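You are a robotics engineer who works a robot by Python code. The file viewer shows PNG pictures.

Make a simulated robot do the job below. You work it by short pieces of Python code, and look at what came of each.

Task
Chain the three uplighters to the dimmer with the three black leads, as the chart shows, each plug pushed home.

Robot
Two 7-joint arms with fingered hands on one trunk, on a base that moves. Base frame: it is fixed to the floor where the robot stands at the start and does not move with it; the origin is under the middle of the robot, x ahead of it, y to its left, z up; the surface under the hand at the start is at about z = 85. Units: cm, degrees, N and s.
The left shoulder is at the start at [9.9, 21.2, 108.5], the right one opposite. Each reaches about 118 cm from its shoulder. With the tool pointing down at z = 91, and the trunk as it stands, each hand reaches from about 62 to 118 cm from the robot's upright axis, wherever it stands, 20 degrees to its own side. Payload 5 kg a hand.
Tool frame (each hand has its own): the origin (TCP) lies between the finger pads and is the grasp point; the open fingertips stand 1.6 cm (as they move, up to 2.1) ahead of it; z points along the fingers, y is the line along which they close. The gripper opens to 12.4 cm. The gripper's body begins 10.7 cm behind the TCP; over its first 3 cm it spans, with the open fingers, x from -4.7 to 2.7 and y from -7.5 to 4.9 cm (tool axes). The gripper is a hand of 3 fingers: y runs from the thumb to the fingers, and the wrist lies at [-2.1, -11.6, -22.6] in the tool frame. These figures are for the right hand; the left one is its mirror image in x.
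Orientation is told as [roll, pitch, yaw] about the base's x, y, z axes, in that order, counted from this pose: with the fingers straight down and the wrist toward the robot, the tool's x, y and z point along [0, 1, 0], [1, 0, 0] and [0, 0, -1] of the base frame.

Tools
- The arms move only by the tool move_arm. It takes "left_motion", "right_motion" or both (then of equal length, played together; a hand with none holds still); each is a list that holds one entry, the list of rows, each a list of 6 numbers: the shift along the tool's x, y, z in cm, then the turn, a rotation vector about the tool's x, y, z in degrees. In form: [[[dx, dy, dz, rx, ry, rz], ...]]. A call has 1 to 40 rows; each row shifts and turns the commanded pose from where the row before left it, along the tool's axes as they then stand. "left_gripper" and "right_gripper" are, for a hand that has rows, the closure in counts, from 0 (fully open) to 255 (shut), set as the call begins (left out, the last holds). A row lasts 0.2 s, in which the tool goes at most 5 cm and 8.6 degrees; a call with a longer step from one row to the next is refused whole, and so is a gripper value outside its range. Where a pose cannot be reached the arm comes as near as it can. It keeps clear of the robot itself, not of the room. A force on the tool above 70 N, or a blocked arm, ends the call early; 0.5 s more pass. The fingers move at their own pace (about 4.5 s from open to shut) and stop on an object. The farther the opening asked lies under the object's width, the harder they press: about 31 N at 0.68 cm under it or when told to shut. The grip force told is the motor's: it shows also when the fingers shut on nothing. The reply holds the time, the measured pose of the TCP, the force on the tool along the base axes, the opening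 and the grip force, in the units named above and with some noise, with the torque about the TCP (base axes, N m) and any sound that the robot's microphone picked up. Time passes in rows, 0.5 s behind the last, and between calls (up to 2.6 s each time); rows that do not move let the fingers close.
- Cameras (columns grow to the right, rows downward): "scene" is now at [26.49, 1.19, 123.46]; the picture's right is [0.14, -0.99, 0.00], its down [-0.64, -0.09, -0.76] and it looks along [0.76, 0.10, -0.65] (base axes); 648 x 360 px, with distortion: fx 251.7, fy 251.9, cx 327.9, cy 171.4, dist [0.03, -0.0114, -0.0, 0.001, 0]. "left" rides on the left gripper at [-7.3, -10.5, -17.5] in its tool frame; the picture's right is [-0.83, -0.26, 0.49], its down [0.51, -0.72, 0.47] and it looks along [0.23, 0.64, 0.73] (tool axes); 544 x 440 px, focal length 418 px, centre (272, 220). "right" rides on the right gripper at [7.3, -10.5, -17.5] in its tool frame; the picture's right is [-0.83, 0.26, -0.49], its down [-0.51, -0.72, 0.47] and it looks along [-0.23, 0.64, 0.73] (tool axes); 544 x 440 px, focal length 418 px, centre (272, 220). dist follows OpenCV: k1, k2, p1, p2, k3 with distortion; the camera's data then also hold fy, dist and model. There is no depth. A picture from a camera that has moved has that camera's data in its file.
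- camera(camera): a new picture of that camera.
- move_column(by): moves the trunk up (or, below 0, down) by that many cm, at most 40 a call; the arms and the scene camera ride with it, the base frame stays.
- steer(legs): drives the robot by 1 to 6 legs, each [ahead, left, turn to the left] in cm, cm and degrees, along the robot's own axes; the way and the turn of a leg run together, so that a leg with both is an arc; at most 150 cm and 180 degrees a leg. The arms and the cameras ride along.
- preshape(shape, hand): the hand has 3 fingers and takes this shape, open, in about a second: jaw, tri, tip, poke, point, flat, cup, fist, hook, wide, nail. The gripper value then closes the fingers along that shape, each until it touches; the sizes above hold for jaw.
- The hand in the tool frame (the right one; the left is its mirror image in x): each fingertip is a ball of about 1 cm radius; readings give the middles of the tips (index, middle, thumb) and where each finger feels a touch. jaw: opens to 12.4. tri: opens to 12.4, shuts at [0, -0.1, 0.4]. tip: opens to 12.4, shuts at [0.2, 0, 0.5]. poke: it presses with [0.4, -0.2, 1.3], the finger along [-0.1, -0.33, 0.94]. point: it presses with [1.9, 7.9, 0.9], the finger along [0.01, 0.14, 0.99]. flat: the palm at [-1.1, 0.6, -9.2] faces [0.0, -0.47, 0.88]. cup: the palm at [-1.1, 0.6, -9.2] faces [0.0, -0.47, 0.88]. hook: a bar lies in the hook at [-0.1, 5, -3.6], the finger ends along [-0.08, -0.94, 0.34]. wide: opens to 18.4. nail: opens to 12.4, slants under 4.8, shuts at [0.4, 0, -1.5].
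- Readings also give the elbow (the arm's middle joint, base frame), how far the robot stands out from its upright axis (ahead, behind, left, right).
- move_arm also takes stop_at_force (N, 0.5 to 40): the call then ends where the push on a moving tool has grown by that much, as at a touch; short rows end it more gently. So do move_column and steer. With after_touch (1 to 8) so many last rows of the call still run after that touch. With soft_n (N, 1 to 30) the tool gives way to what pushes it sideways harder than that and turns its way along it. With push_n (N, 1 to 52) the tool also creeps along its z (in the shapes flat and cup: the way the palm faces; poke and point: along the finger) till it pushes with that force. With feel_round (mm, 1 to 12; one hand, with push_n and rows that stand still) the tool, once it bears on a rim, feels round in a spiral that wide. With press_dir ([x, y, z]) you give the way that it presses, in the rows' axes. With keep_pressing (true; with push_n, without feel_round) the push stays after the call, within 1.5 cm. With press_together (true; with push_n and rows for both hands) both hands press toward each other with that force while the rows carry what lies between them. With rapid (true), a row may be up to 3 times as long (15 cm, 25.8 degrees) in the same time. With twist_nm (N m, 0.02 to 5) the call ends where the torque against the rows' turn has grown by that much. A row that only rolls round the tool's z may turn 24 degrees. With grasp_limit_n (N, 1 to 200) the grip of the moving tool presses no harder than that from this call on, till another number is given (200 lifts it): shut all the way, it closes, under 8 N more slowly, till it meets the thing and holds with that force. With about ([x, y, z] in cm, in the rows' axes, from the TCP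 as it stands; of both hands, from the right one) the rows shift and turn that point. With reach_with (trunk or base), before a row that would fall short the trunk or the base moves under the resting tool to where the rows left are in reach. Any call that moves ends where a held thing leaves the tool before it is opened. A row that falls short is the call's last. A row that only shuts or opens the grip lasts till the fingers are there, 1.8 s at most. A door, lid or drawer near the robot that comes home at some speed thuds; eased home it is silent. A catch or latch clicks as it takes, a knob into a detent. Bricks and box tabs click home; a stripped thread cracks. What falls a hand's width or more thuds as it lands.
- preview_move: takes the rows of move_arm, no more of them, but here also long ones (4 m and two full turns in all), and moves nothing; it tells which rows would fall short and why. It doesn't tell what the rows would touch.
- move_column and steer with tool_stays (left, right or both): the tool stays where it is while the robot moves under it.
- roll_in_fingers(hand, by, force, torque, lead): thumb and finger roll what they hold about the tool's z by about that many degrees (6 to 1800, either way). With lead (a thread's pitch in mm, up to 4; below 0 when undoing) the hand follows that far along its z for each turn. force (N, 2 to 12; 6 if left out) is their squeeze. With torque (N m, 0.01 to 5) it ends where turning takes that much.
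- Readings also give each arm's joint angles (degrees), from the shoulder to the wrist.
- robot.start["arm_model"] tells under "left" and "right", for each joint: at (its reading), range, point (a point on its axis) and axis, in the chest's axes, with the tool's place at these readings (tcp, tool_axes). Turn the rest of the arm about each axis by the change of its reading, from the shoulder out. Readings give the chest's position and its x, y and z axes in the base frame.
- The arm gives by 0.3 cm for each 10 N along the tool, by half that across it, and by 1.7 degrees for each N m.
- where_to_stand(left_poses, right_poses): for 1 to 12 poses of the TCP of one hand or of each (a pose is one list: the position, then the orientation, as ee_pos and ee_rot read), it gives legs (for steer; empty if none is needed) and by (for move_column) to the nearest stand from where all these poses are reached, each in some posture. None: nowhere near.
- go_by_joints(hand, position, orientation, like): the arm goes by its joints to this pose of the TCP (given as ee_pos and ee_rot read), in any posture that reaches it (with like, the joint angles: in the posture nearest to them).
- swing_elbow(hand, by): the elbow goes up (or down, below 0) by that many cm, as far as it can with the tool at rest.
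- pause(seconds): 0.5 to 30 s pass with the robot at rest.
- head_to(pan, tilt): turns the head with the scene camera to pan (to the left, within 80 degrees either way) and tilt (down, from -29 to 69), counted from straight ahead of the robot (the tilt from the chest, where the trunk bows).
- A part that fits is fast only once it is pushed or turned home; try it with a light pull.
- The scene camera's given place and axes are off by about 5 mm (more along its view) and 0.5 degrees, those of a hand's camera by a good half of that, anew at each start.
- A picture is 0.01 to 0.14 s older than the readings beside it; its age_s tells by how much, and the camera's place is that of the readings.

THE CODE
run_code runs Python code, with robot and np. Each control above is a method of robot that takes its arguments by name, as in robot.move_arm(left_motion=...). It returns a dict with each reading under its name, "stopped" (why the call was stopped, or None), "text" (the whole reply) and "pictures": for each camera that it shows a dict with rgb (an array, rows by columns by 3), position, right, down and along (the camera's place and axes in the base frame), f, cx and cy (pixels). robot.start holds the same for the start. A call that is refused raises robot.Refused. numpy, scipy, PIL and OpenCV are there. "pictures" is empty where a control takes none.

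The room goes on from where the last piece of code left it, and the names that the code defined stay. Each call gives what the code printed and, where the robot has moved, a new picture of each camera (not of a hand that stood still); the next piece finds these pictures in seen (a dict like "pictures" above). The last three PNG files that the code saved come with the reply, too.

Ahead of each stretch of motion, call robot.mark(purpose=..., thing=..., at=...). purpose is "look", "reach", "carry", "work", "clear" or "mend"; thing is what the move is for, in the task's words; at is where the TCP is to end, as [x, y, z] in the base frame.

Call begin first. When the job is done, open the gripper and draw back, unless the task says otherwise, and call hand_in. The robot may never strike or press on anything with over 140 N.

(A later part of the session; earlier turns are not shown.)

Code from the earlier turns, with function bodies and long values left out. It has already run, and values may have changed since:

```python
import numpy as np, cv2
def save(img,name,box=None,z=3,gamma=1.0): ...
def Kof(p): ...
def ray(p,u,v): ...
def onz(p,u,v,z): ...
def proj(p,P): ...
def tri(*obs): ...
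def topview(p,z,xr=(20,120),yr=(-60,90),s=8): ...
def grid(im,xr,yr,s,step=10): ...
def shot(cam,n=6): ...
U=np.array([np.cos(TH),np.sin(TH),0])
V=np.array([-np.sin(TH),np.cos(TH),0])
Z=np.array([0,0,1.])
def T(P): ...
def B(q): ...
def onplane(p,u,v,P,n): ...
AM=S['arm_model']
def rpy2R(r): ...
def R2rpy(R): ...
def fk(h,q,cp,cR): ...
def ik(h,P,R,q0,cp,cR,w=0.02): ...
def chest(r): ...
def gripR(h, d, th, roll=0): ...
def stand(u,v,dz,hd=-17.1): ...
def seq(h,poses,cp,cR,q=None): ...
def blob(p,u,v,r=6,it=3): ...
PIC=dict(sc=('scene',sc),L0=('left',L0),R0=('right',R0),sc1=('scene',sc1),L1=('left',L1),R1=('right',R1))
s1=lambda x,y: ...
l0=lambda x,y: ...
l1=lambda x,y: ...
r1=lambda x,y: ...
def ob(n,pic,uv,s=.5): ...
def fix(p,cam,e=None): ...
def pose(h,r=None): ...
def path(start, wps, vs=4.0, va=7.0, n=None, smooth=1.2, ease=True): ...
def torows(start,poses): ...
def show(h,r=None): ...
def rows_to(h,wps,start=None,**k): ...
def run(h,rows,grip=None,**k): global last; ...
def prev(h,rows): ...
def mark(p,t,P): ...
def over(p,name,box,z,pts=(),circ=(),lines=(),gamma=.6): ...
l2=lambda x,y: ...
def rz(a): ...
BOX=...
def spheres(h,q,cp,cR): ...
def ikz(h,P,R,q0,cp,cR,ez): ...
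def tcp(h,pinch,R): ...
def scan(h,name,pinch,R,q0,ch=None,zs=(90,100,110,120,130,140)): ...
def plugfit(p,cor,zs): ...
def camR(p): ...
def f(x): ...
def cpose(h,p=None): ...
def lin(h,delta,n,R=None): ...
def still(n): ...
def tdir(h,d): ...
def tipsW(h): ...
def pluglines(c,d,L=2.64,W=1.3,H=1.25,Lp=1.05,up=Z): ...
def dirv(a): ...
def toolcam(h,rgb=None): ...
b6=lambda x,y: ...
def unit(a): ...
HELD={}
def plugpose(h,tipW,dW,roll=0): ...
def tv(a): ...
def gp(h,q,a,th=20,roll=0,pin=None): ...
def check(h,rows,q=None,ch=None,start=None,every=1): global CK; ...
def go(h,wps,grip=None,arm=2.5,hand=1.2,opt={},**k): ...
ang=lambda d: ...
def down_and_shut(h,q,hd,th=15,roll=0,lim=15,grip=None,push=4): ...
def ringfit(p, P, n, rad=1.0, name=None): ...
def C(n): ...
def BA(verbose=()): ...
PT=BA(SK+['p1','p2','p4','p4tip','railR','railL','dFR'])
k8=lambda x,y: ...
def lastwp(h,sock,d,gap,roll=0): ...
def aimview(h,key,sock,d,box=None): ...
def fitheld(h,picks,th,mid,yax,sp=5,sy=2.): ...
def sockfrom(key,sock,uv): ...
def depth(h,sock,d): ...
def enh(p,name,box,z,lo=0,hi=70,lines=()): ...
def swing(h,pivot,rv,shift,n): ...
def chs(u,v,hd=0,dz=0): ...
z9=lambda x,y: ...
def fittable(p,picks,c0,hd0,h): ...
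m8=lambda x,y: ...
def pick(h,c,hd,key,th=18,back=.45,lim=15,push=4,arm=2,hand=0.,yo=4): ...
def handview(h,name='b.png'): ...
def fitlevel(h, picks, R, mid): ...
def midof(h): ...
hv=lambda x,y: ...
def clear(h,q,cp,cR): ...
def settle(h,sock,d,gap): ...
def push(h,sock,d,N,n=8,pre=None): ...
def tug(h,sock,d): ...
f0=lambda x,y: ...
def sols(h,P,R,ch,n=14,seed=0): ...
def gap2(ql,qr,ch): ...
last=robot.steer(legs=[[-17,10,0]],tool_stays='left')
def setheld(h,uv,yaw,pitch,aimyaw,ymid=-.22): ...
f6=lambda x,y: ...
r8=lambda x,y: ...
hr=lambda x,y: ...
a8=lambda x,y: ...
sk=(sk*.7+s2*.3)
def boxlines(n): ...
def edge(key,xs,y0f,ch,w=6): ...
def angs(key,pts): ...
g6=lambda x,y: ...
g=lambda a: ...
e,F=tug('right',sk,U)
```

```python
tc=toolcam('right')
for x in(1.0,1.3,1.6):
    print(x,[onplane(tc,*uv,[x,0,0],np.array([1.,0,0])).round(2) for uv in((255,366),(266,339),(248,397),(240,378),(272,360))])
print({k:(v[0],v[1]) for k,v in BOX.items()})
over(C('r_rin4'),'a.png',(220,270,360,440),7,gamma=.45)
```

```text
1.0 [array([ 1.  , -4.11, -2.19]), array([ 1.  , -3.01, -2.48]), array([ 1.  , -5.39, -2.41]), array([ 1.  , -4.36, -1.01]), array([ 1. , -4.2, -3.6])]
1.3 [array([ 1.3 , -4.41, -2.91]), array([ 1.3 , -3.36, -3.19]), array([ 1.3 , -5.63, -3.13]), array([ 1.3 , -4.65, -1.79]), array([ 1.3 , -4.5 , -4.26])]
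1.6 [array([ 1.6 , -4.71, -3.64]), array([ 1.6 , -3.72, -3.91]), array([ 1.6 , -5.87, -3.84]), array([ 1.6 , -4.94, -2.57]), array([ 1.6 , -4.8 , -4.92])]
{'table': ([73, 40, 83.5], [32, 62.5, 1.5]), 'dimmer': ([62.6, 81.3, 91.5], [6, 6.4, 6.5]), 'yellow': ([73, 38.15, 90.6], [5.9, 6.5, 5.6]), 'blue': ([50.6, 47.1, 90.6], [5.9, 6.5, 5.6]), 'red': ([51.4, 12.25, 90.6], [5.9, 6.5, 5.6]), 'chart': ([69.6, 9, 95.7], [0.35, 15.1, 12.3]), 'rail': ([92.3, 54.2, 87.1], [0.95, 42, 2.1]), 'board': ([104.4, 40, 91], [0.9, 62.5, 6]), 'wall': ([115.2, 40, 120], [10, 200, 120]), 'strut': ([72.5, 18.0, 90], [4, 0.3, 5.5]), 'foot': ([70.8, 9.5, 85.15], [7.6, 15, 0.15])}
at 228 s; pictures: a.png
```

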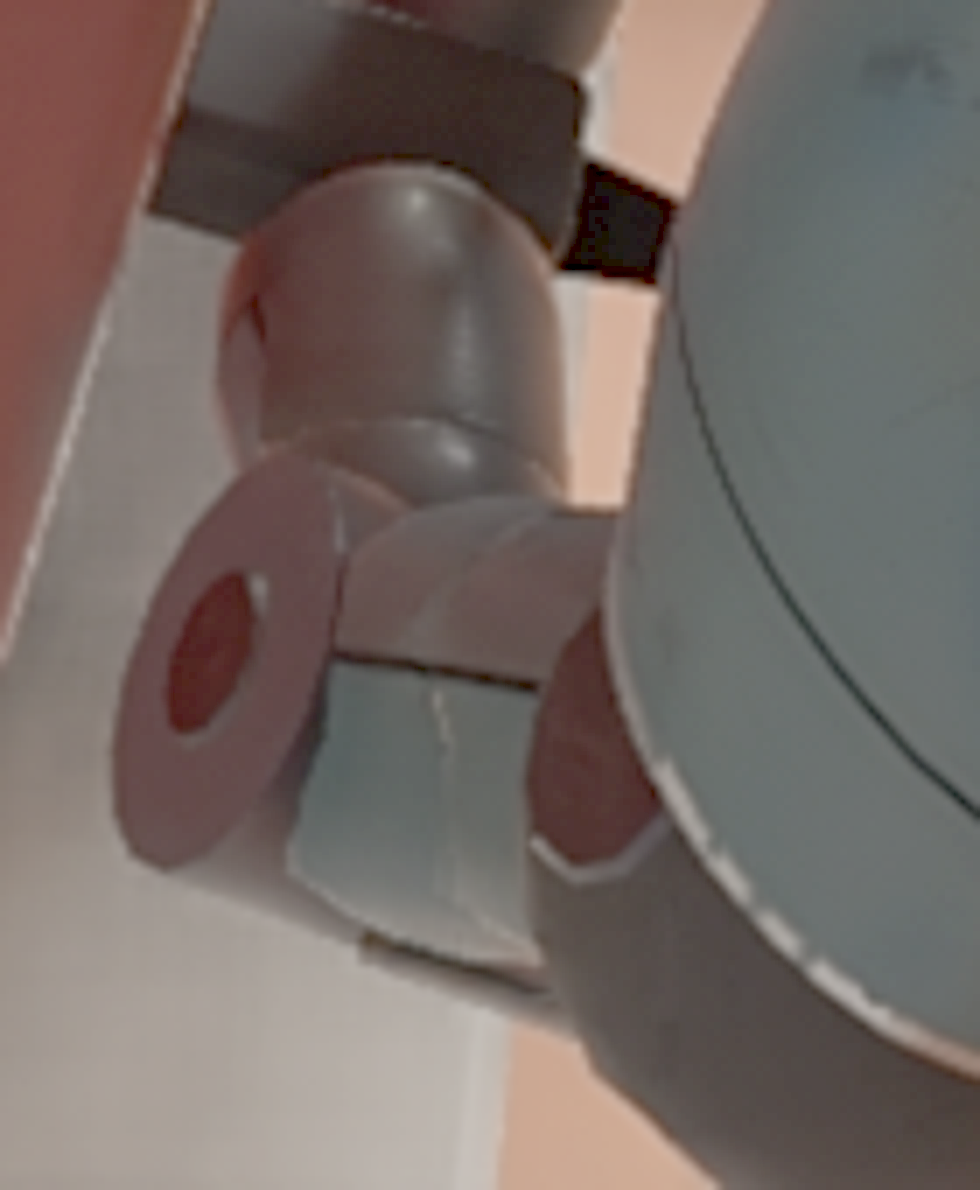

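```python
q0=np.array(last['right_joint angles'],float);print(AM['right']['range'])
lo,hi=np.array(AM['right']['range']).T
tasks={'p2':gp('right',[82.5,64.5,86.2],86,19),'Yout':gp('right',[65.3,34.9,89.2],-6.5,19,8),'Ypre':gp('right',[61,34.9,92],-6.5,19,8),'sweep':gp('right',[89.6,65,86.3],10,19)}
for u,v in((-12,48),(-12,56),(-12,64),(-18,50),(-18,58),(-6,60)):
    ch=chs(u,v);print('stand',u,v)
    for n,(P_,R_) in tasks.items():
        q,e=ik('right',P_,R_,q0,*ch)
        for ez in(122,135):
            q,e=ikz('right',P_,R_,q,*ch,ez);print('  ',n,T(fk('right',q,*ch)[2][3]).round(),q.round(),round(e,2),'lim',round(np.minimum(q-lo,hi-q).min()),clear('right',q,*ch))
```

```text
[[-66.0, 170.0], [-23.0, 147.0], [-147.0, 147.0], [2.0, 144.0], [-164.0, 164.0], [-115.0, 115.0], [-172.0, 172.0]]
stand -12 48
   p2 [ 43.  25. 122.] [ 119.    6. -117.   62. -113.   37.  -92.] 0.0 lim 29 ((5.8, 'fore', 'bring'), (3.2, 'hand1', 'rail'))
   p2 [ 42.  33. 131.] [ 131.   -6. -147.   62.  -92.   19.  -83.] 0.01 lim 0 ((8.2, 'fore', 'bring'), (3.2, 'hand1', 'rail'))
   Yout [ 39.   6. 122.] [ 118.   30. -106.   98. -115.   99.   -5.] 0.0 lim 16 ((3.1, 'w7', 'bring'), (0.8, 'hand5', 'yellow'))
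   Yout [ 40.  13. 135.] [ 136.   20. -132.   98.  -98.   80.    0.] 0.0 lim 15 ((3.1, 'w7', 'bring'), (0.8, 'hand5', 'yellow'))
   Ypre [ 38.   4. 122.] [ 118.   33. -103.  106. -114.  105.   -2.] 0.0 lim 10 ((4.7, 'w7', 'bring'), (1.6, 'hand6', 'blue'))
   Ypre [ 38.   9. 135.] [ 136.   25. -127.  106. -100.   86.    3.] 0.0 lim 20 ((4.7, 'w7', 'bring'), (1.6, 'hand6', 'blue'))
   sweep [ 37.  49. 114.] [ 106.  -23.  -92.   12. -137.   79.  -51.] 4.13 lim 0 ((3.6, 'wrist', 'dimmer'), (2.5, 'hand0', 'rail'))
   sweep [ 37.  49. 114.] [ 106.  -23.  -94.   12. -134.   79.  -51.] 4.13 lim 0 ((3.6, 'wrist', 'dimmer'), (2.5, 'hand0', 'rail'))
stand -12 56
   p2 [ 42.  26. 122.] [ 119.   14. -115.   69. -116.   36.  -94.] 0.0 lim 32 ((5.6, 'fore', 'bring'), (3.2, 'hand1', 'rail'))
   p2 [ 42.  35. 132.] [ 133.    2. -147.   69. -100.   17.  -80.] 0.01 lim 0 ((8.6, 'fore', 'bring'), (3.2, 'hand1', 'rail'))
   Yout [ 35.   8. 122.] [ 118.   38. -106.  101. -118.   97.  -10.] 0.0 lim 18 ((3.1, 'w7', 'bring'), (0.8, 'hand5', 'yellow'))
   Yout [ 37.  14. 135.] [ 137.   28. -134.  101. -103.   79.   -3.] 0.0 lim 13 ((3.1, 'w7', 'bring'), (0.8, 'hand5', 'yellow'))
   Ypre [ 33.   6. 122.] [ 118.   41. -103.  109. -117.  103.   -8.] 0.0 lim 12 ((4.7, 'w7', 'bring'), (1.6, 'hand6', 'blue'))
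   Ypre [ 35.  11. 135.] [ 138.   33. -129.  109. -105.   85.   -1.] 0.0 lim 18 ((4.7, 'w7', 'bring'), (1.6, 'hand6', 'blue'))
   sweep [ 38.  55. 114.] [ 110.  -22. -146.   10.  -81.   74.  -53.] 1.27 lim 1 ((5.0, 'fore', 'dimmer'), (0.7, 'hand0', 'rail'))
   sweep [ 38.  55. 115.] [ 111.  -22. -147.   11.  -80.   74.  -53.] 1.28 lim 0 ((5.1, 'fore', 'dimmer'), (0.7, 'hand0', 'rail'))
stand -12 64
   p2 [ 41.  28. 122.] [ 118.   22. -115.   73. -116.   35.  -98.] 0.0 lim 32 ((5.2, 'fore', 'bring'), (3.2, 'hand1', 'rail'))
   p2 [ 42.  37. 133.] [ 134.   10. -147.   73. -105.   15.  -81.] 0.0 lim 0 ((8.7, 'fore', 'bring'), (3.2, 'hand1', 'rail'))
   Yout [ 31.  11. 122.] [ 118.   46. -106.  102. -121.   95.  -16.] 0.0 lim 20 ((3.1, 'w7', 'bring'), (0.8, 'hand5', 'yellow'))
   Yout [ 34.  17. 135.] [ 139.   36. -137.  103. -106.   76.   -8.] 0.0 lim 10 ((3.1, 'w7', 'bring'), (0.8, 'hand5', 'yellow'))
   Ypre [ 29.   9. 122.] [ 117.   50. -103.  110. -121.  100.  -14.] 0.0 lim 15 ((4.7, 'w7', 'bring'), (1.6, 'hand6', 'blue'))
   Ypre [ 31.  13. 135.] [ 140.   41. -133.  110. -108.   82.   -6.] 0.0 lim 14 ((4.7, 'w7', 'bring'), (1.6, 'hand6', 'blue'))
   sweep [ 41.  56. 121.] [ 119.  -13. -147.   30.  -80.   70.  -46.] 0.01 lim 0 ((6.0, 'wrist', 'dimmer'), (-0.2, 'hand0', 'rail'))
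   sweep [ 42.  55. 121.] [ 119.  -13. -147.   30.  -81.   70.  -46.] 0.1 lim 0 ((5.9, 'wrist', 'dimmer'), (-0.1, 'hand0', 'rail'))
stand -18 50
   p2 [ 37.  32. 122.] [ 119.   -0. -127.   46.  -90.   29. -109.] 0.0 lim 20 ((5.0, 'fore', 'bring'), (3.2, 'hand1', 'rail'))
   p2 [ 37.  36. 126.] [ 125.   -7. -147.   46.  -66.   20. -114.] 0.03 lim 0 ((6.3, 'fore', 'bring'), (3.3, 'hand1', 'rail'))
   Yout [ 33.   9. 122.] [ 118.   28. -106.   89. -115.   96.  -13.] 0.0 lim 19 ((3.1, 'w7', 'bring'), (0.8, 'hand5', 'yellow'))
   Yout [ 34.  16. 135.] [ 136.   18. -135.   89.  -95.   76.   -7.] 0.0 lim 12 ((3.1, 'w7', 'bring'), (0.8, 'hand5', 'yellow'))
   Ypre [ 32.   7. 122.] [ 118.   32. -102.   97. -116.  102.  -10.] 0.0 lim 13 ((4.7, 'w7', 'bring'), (1.6, 'hand6', 'blue'))
   Ypre [ 33.  12. 135.] [ 136.   24. -129.   97.  -99.   83.   -4.] 0.0 lim 18 ((4.7, 'w7', 'bring'), (1.6, 'hand6', 'blue'))
   sweep [ 31.  50. 114.] [ 109.  -23. -135.    9.  -93.   69.  -52.] 7.46 lim 0 ((2.1, 'wrist', 'dimmer'), (5.0, 'hand0', 'rail'))
   sweep [ 31.  50. 114.] [ 109.  -23. -136.    9.  -92.   69.  -52.] 7.46 lim 0 ((2.1, 'wrist', 'dimmer'), (5.0, 'hand0', 'rail'))
stand -18 58
   p2 [ 37.  32. 122.] [ 119.    9. -121.   54.  -97.   30. -110.] 0.0 lim 26 ((4.9, 'fore', 'bring'), (3.2, 'hand1', 'rail'))
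   p2 [ 37.  38. 128.] [ 128.    1. -147.   54.  -70.   17. -113.] 0.02 lim 0 ((7.0, 'fore', 'bring'), (3.2, 'hand1', 'rail'))
   Yout [ 30.  12. 122.] [ 118.   36. -106.   91. -118.   94.  -17.] 0.0 lim 21 ((3.1, 'w7', 'bring'), (0.8, 'hand5', 'yellow'))
   Yout [ 32.  18. 135.] [ 137.   26. -137.   91.  -99.   74.  -11.] 0.0 lim 10 ((3.1, 'w7', 'bring'), (0.8, 'hand5', 'yellow'))
   Ypre [ 28.   9. 122.] [ 117.   40. -102.  100. -118.   99.  -15.] 0.0 lim 16 ((4.7, 'w7', 'bring'), (1.6, 'hand6', 'blue'))
   Ypre [ 30.  14. 135.] [ 138.   32. -131.  100. -103.   81.   -8.] 0.0 lim 16 ((4.7, 'w7', 'bring'), (1.6, 'hand6', 'blue'))
   sweep [ 33.  55. 114.] [ 109.  -19. -126.    9. -101.   70.  -55.] 4.86 lim 4 ((2.8, 'wrist', 'dimmer'), (3.3, 'hand0', 'rail'))
   sweep [ 33.  55. 114.] [ 110.  -19. -140.    9.  -87.   68.  -55.] 4.86 lim 4 ((2.8, 'wrist', 'dimmer'), (3.3, 'hand0', 'rail'))
stand -6 60
   p2 [ 46.  23. 122.] [ 118.   24. -113.   83. -127.   41.  -86.] 0.0 lim 34 ((5.0, 'fore', 'yring'), (3.2, 'hand1', 'rail'))
   p2 [ 47.  33. 135.] [ 136.   10. -145.   83. -124.   21.  -59.] 0.0 lim 2 ((8.4, 'wrist', 'yellow'), (3.2, 'hand1', 'rail'))
   Yout [ 37.   7. 122.] [ 118.   46. -107.  112. -120.   99.   -8.] 0.0 lim 16 ((3.1, 'w7', 'bring'), (0.8, 'hand5', 'yellow'))
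   Yout [ 40.  13. 135.] [ 139.   36. -135.  112. -108.   81.    0.] 0.0 lim 12 ((3.1, 'w7', 'bring'), (0.8, 'hand5', 'yellow'))
   Ypre [ 35.   5. 122.] [ 118.   49. -104.  119. -119.  104.   -5.] 0.0 lim 11 ((4.7, 'w7', 'bring'), (1.6, 'hand6', 'blue'))
   Ypre [ 37.  10. 135.] [ 140.   41. -131.  119. -108.   86.    2.] 0.0 lim 16 ((4.7, 'w7', 'bring'), (1.6, 'hand6', 'blue'))
   sweep [ 49.  46. 122.] [ 119.   -6. -125.   48. -104.   81.  -34.] 0.0 lim 17 ((5.8, 'wrist', 'dimmer'), (-0.2, 'hand0', 'rail'))
   sweep [ 47.  51. 127.] [ 126.  -13. -147.   48.  -81.   70.  -33.] 0.04 lim 0 ((5.8, 'wrist', 'dimmer'), (-0.2, 'hand0', 'rail'))
at 228 s; pictures: none, as the robot has not moved
```

```python
P,R=pose('right')
wps=[(P-U*1.5+Z*5,R),(P-U*2.5+Z*16+V*1,R),gp('right',[48,23,114],30,19)]
rows=still(3)+rows_to('right',wps);check('right',rows)
x=robot.preview_move(right_motion=[rows])['text'];print(x)
assert 'every row' in x and CK[0]>2.5 and CK[1]>.5
mark('clear','second black lead',wps[-1][0])
run('right',rows,208)
p=shot('scene',6);PIC['s30']=('scene',p)
over(C('s30'),'a.png',(255,150,465,310),6,gamma=.7)
pl=fix(shot('left',2),'left');print('pillar',T(onz(pl,262,95,5)))
```

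```text
check 15 (9.8, 'w7', 'red', 0) (1.3, 'hand0', 'red', 0) err 0.01 [ 145.   29. -109.  110. -107.   94.  -36.] [ 20. -13. 142.]
every row is in reach
right fingertips at the last pose, as now bent (base frame): [[53.0, 6.5, 113.8], [49.1, 7.2, 118.6], [52.3, 9.2, 114.1]]
t 232.6 stop None | T [ 48.09  22.94 112.2 ] rot [18.9, 0.1, -77.0] F [ 0.93 -0.65 -0.2 ] w 2.36 g 0.1 
 tips [[0.48, 2.26, -1.39], [-1.34, -0.42, -5.68], [0.25, -2.26, -1.73]] q [148.1, 28.1, -113.7, 110.5, -105.2, 90.5, -34.7] elbow [ 18.96 -11.9  143.62]
  > right joints allow a turn about the tool's z of: [240.0, -110.0]
pillar [ 43.04 253.28   5.  ]
at 233 s; pictures: scene, right, a.png
```

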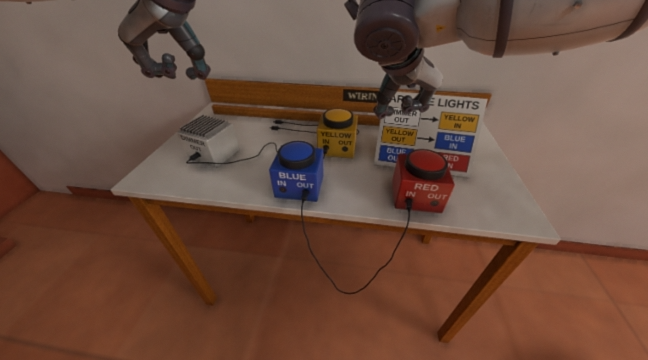

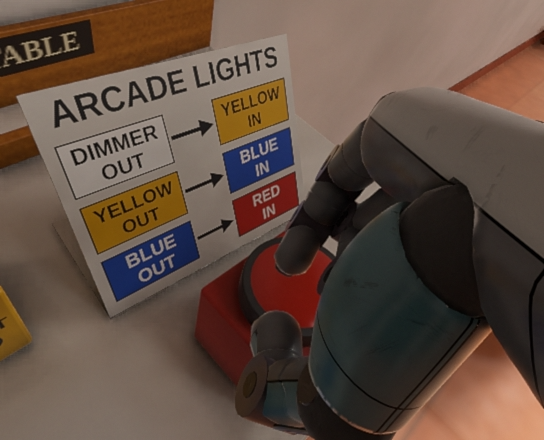

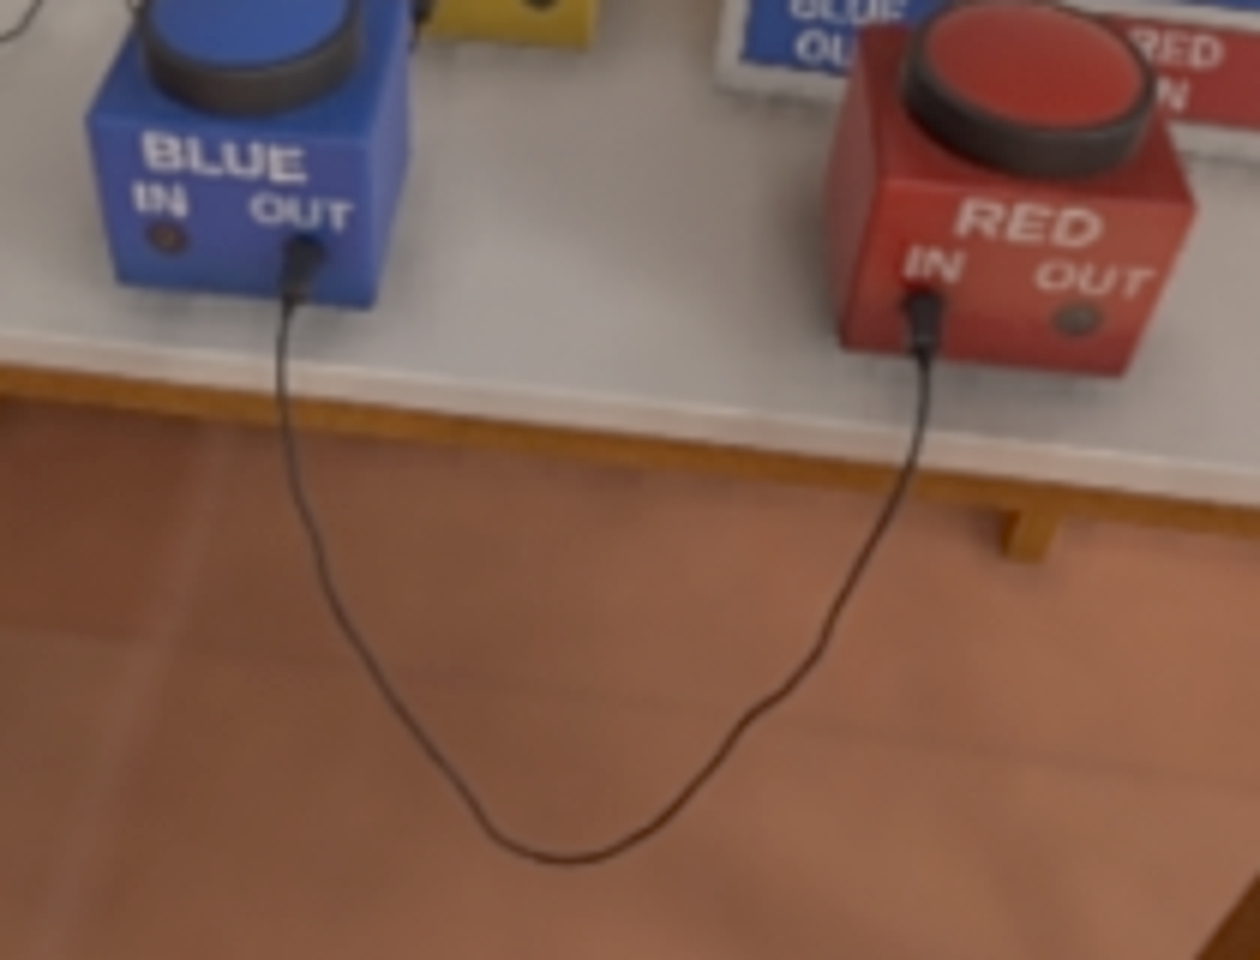

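```python
mark('reach','third black lead',gp('right',[82.5,64.5,86.1],86,19)[0])
last=robot.steer(legs=[[18.5,31.5,0]]);show('right');print(T(np.r_[last['robot x, y, heading'][:2],0]),last['robot x, y, heading'])
p=shot('scene',6);PIC['s31']=('scene',p)
PIC['r31']=('right',shot('right',6))
over(C('s31'),'a.png',(240,90,480,270),5,pts=[B([82.5,65,85.64]),B([87.55,65.06,85.64]),PT['Yout'],PT['Bin']],gamma=.7)
over(C('r31'),'b.png',(0,0,544,440),2.5,pts=[B([82.5,65,85.64]),B([87.55,65.06,85.64]),PT['Yout'],PT['Bin']],lines=boxlines('rail'),gamma=.6)
```

```text
t 235.8 stop None | T [ 66.39  54.32 112.27] rot [18.8, 0.1, -77.3] F [-0.04 -0.54 -0.2 ] w 2.36 g 0.0 
 tips [[0.48, 2.26, -1.39], [-1.34, -0.42, -5.68], [0.25, -2.26, -1.73]] q [148.1, 28.1, -113.7, 110.5, -105.2, 90.5, -34.6] elbow [ 37.07  19.37 143.56]
[-8.51 60.38  0.  ] [9.62, 60.21, -17.4]
at 236 s; pictures: scene, right, left, a.png, b.png
```

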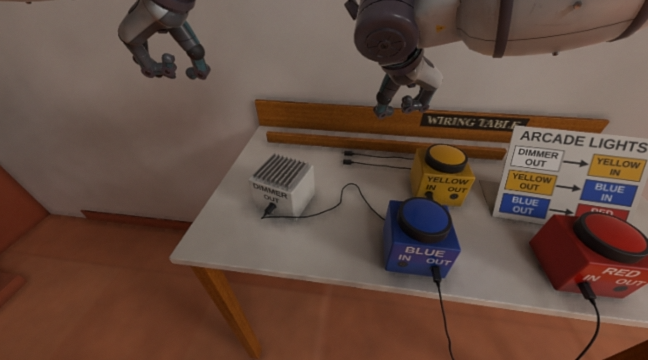

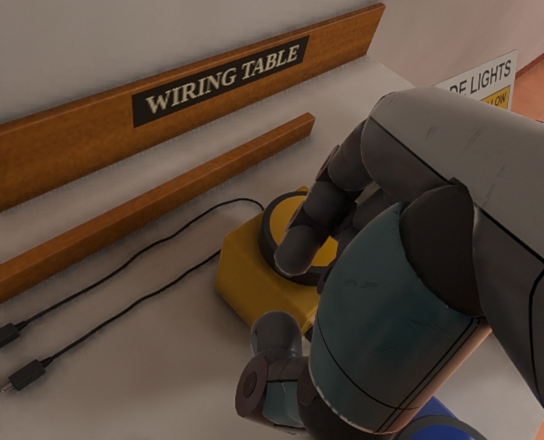

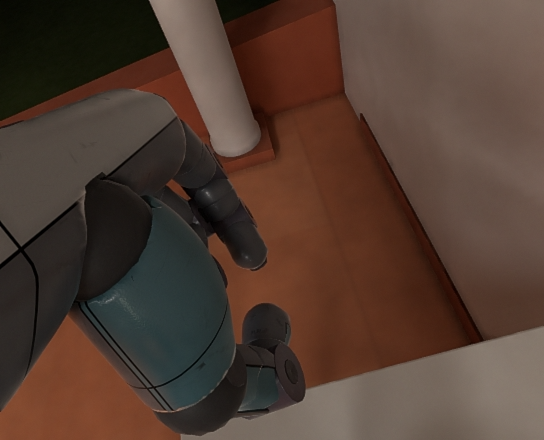

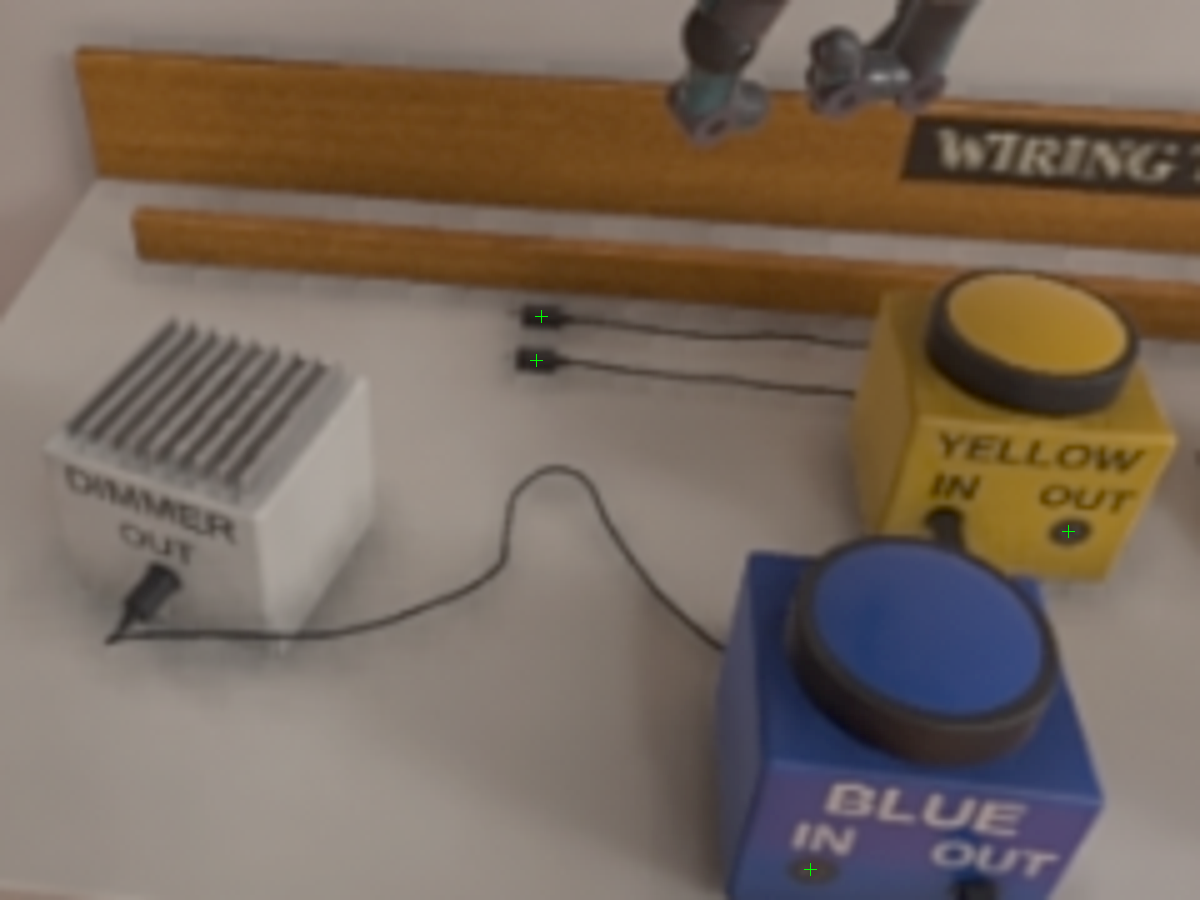

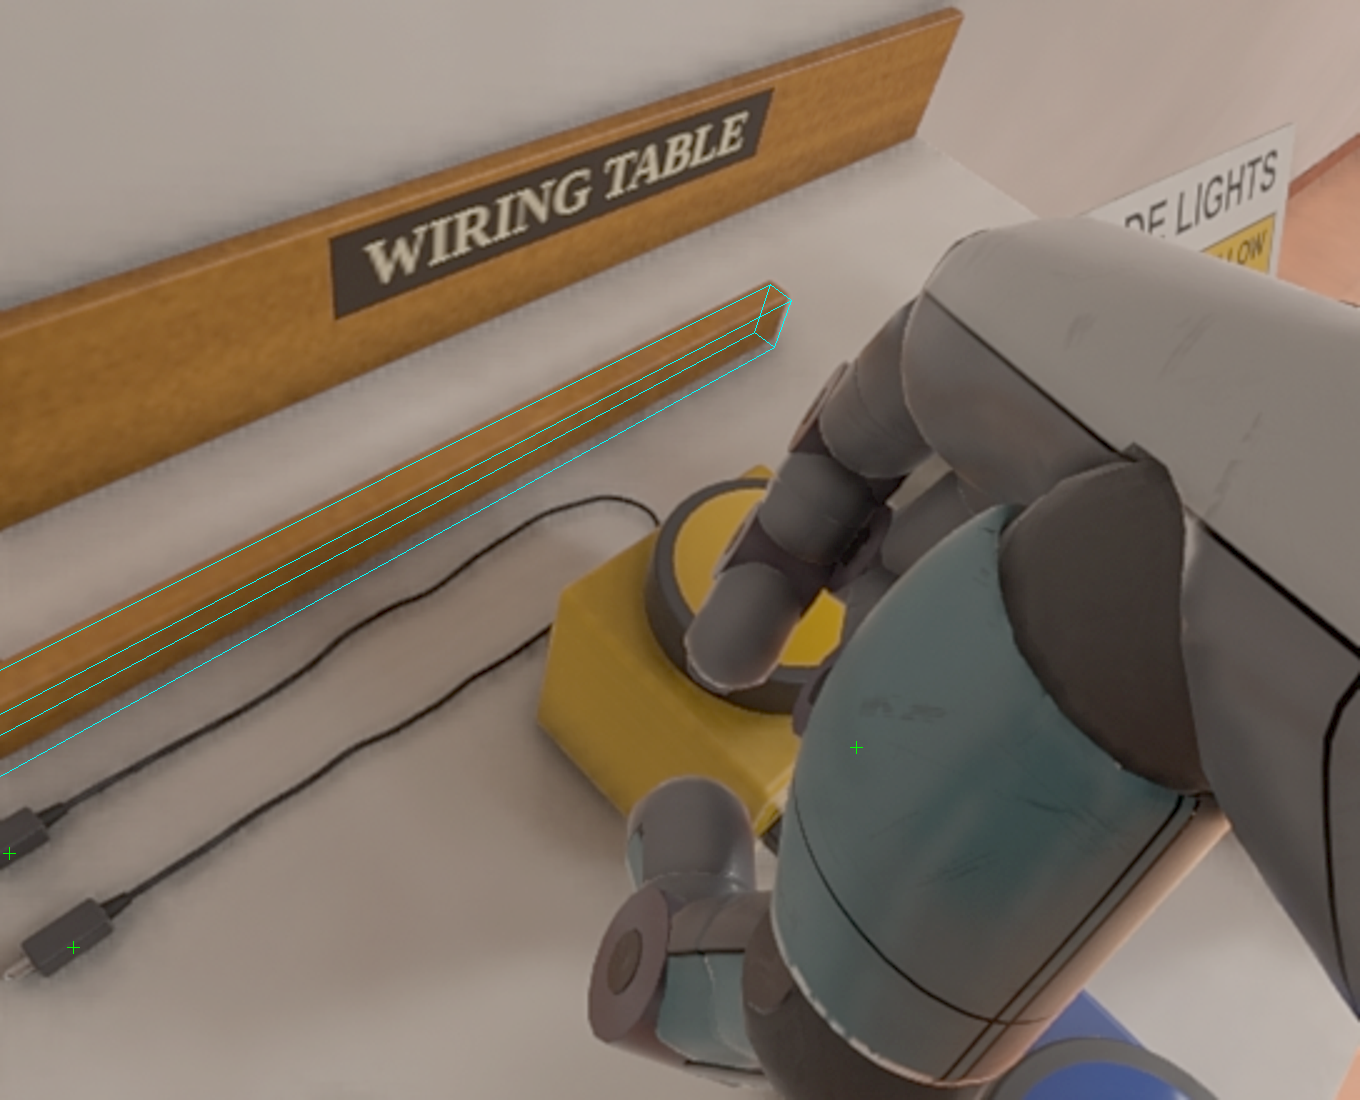

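```python
p2=B([82.6,65,85.64]);hd2=90
q=T(p2-tv(hd2)*.45)
wps=[gp('right',[79,63,106],70,19),gp('right',[q[0],q[1],96],86,19),gp('right',[q[0],q[1],88.9],86,19)+(2.5,)]
go('right',wps)
PIC['r_p2']=('right',shot('right',6))
over(C('r_p2'),'a.png',(194,230,334,370),8,gamma=.5)
over(C('r_p2'),'b.png',(150,100,390,380),4,lines=pluglines(p2,tv(hd2))+pluglines(B([87.55,65.06,85.64]),tv(90))+boxlines('rail'),gamma=.5)
```

```text
check 14 (8.0, 'fore', 'yring', 13) (3.9, 'hand0', 'rail', 13) err 0.02 [ 123.   21. -117.   80. -119.   37.  -89.] [ 44.  25. 125.]
t 239.0 stop None | T [82.72 64.38 87.36] rot [19.1, 0.0, -21.3] F [ 0.28 -0.23 -0.7 ] w 2.36 g 0.1 
 tips [[0.48, 2.26, -1.39], [-1.34, -0.42, -5.68], [0.25, -2.26, -1.73]] q [122.9, 21.2, -117.2, 79.6, -118.9, 37.4, -89.2] elbow [ 44.42  24.62 125.45]
  > right joints allow a turn about the tool's z of: [110.0, -20.0]
at 239 s; pictures: scene, right, a.png, b.png
```

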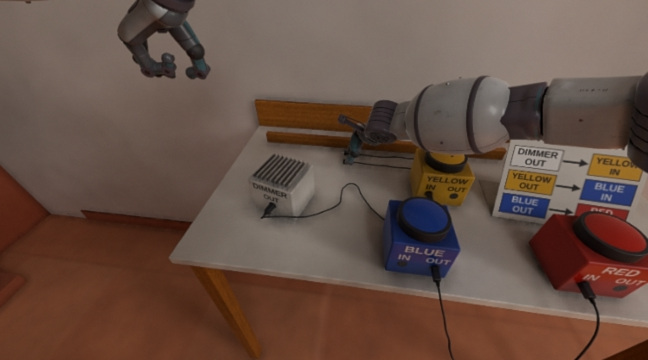

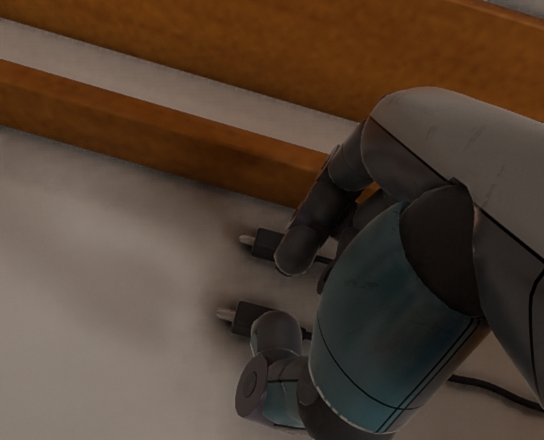

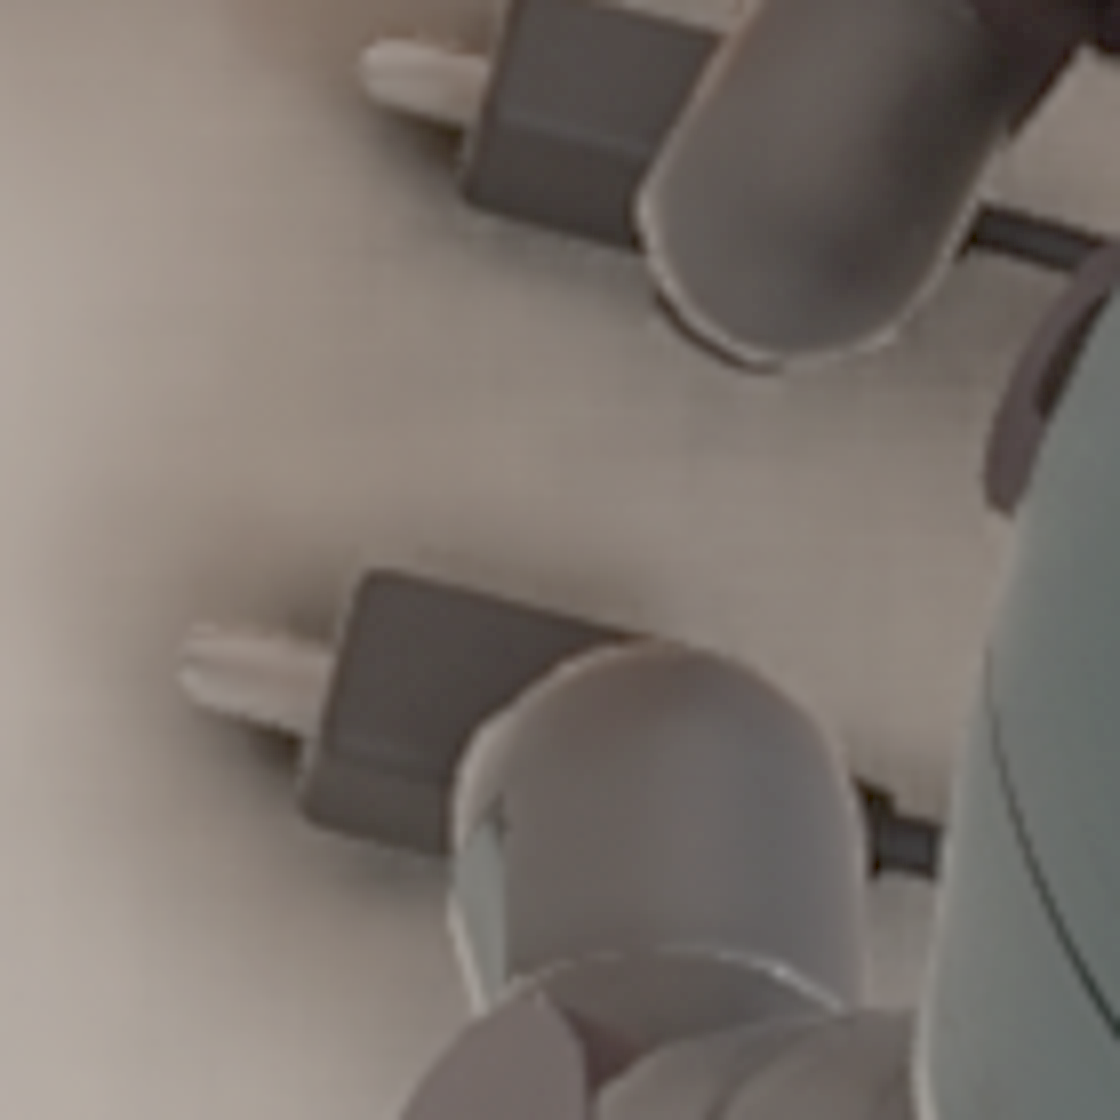

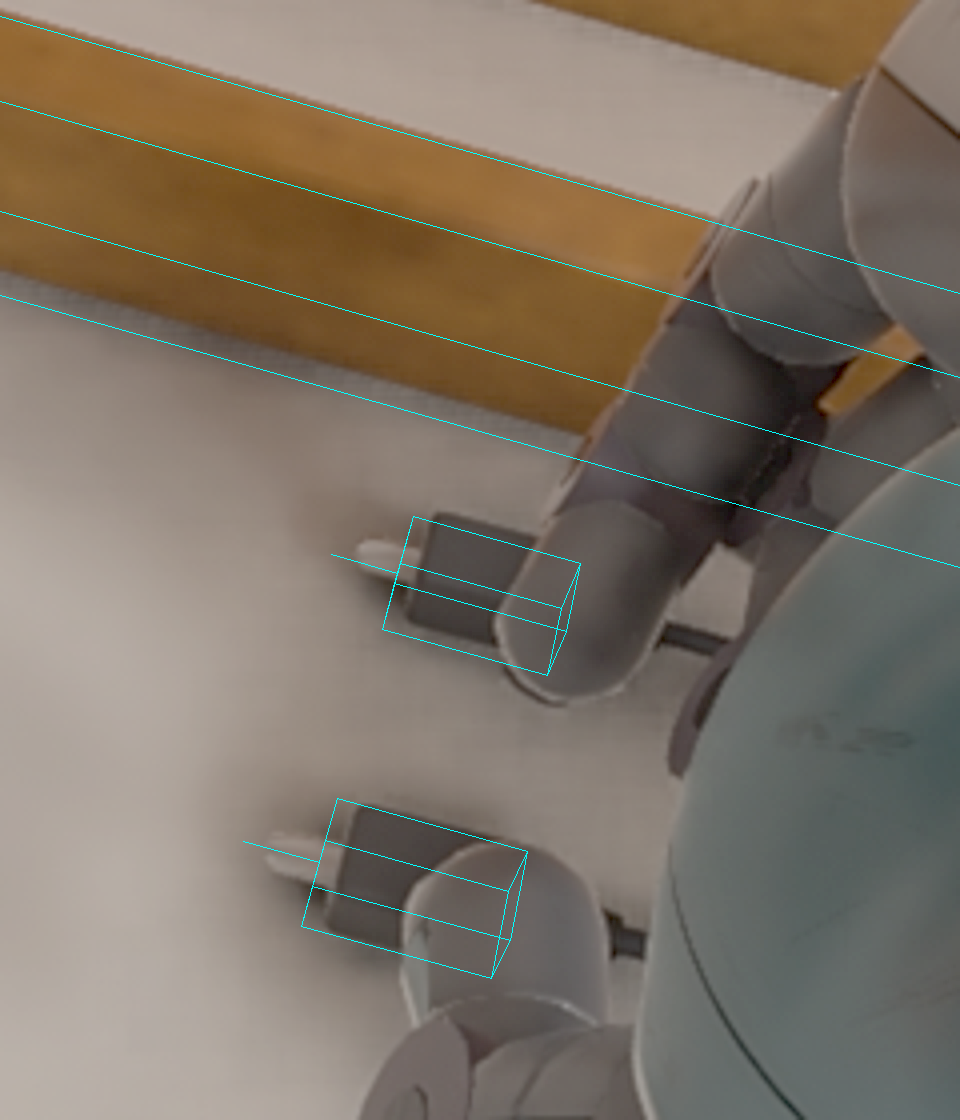

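```python
p2,hd2=fittable(C('r_p2'),{'tip':r8(178,662),(1,1,1):r8(370,566),(1,-1,-1):r8(298,818),(1,-1,1):r8(320,744)},p2,90,'right')
p1,hd1=fittable(C('r_p2'),{'tip':r8(358,68),(1,-1,-1):r8(460,203),(1,-1,1):r8(485,118)},B([87.5,65,85.64]),90,'right')
print(T(onz(C('r_p2'),150+300/4,100+353/4,85)), T(cpose('right',PIC['r_p2'][1])[0]))
assert abs(hd2-90)<5
pick('right',p2,90.5,'r_p2',th=19,back=.45,lim=22)
```

```text
plug [82.65 64.66 85.64] 91.6 [ 1.2 -0.2 -1.1  0.6 -0.2  0.1  0.  -0.5]
plug [87.85 64.75 85.64] 94.6 [ 0.1  0.2 -0.2  0.3  0.  -0.5]
[91.95 69.04 85.  ] [82.81 64.25 87.47]
check 4 (5.9, 'fore', 'yring', 3) (3.2, 'hand1', 'rail', 3) err 0.0 [ 121.   21. -118.   78. -121.   36.  -89.] [ 44.  25. 124.]
t 240.2 stop None | T [82.9  64.4  85.24] rot [19.1, -1.0, -20.3] F [-0.51 -1.73 12.  ] w 2.44 g 0.2 
 tips [[0.5, 2.17, -1.5], [-1.34, -0.42, -5.68], [0.25, -2.26, -1.73]] q [120.9, 21.0, -117.2, 78.6, -122.1, 35.8, -88.2] elbow [ 44.2   25.11 123.98]
  > right_touch: [[0.02, 3.94, -1.09], -, -]
  > right joints allow a turn about the tool's z of: [110.0, -20.0]
t 241.2 stop None | T [82.83 64.62 85.26] rot [19.0, -0.6, -20.2] F [-0.8  -0.46  5.8 ] w 2.38 g 0.1 
 tips [[0.49, 2.13, -1.44], [-1.34, -0.42, -5.68], [0.32, -2.2, -1.69]] q [121.1, 21.1, -117.2, 78.7, -121.2, 35.9, -88.9] elbow [ 44.38  24.86 123.7 ]
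  > left_mean force: [0.0, -0.08, 0.07]
  > right_mean force: [-0.77, -0.46, 6.93]
  > right_touch: [[-0.13, 4.09, -1.23], -, -]
  > right joints allow a turn about the tool's z of: [110.0, -20.0]
[[84.98 64.26 86.98]
 [82.22 61.29 90.36]
 [80.64 64.26 87.11]]
along -0.40332038406439585
at 241 s; pictures: scene, right, b.png
```

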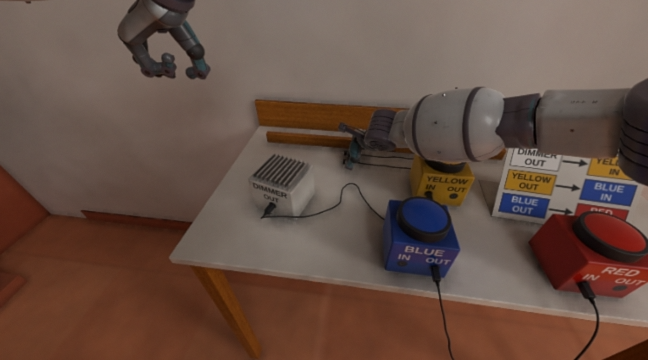

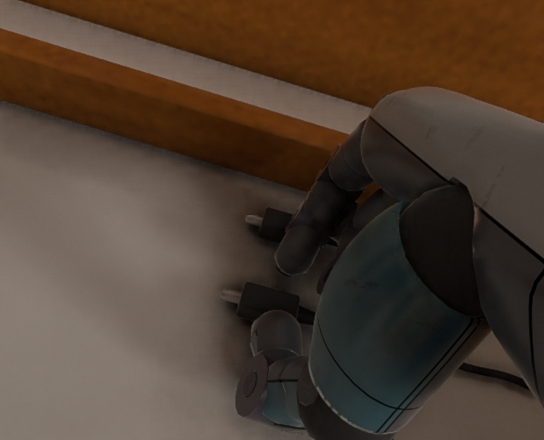

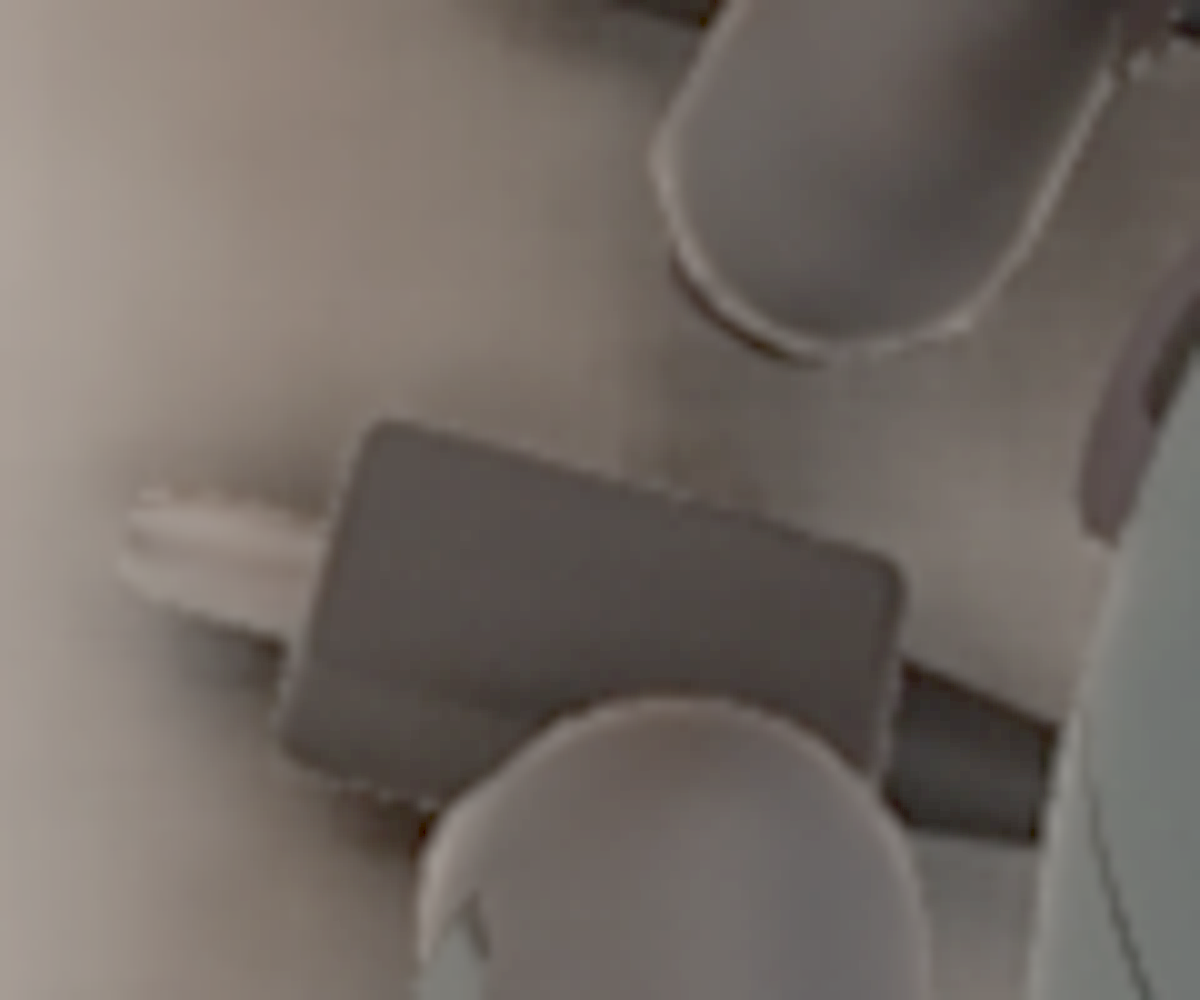

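```python
mark('mend','third black lead',pose('right')[0]-U*1.2-Z*.8)
run('right',lin('right',-U*1.2,3)+still(2),push_n=3,press_dir=tdir('right',-Z));print(T(tipsW('right')))
PIC['r_p2b']=('right',shot('right',6))
over(C('r_p2b'),'a.png',(194,190,334,330),8,gamma=.5)
```

```text
t 242.5 stop None | T [81.45 64.54 85.08] rot [19.0, -0.1, -20.3] F [0.07 0.44 0.1 ] w 2.31 g 0.1 
 tips [[0.51, 2.09, -1.43], [-1.34, -0.42, -5.68], [0.32, -2.2, -1.69]] q [121.1, 21.9, -117.1, 80.9, -122.5, 36.9, -87.4] elbow [ 44.38  24.21 123.81]
  > left_mean force: [0.02, -0.1, -0.23]
  > right_mean force: [-0.41, 0.11, 0.25]
  > right joints allow a turn about the tool's z of: [120.0, -30.0]
[[83.73 64.19 86.8 ]
 [81.04 61.2  90.2 ]
 [79.43 64.16 86.97]]
at 243 s; pictures: scene, right, a.png
```

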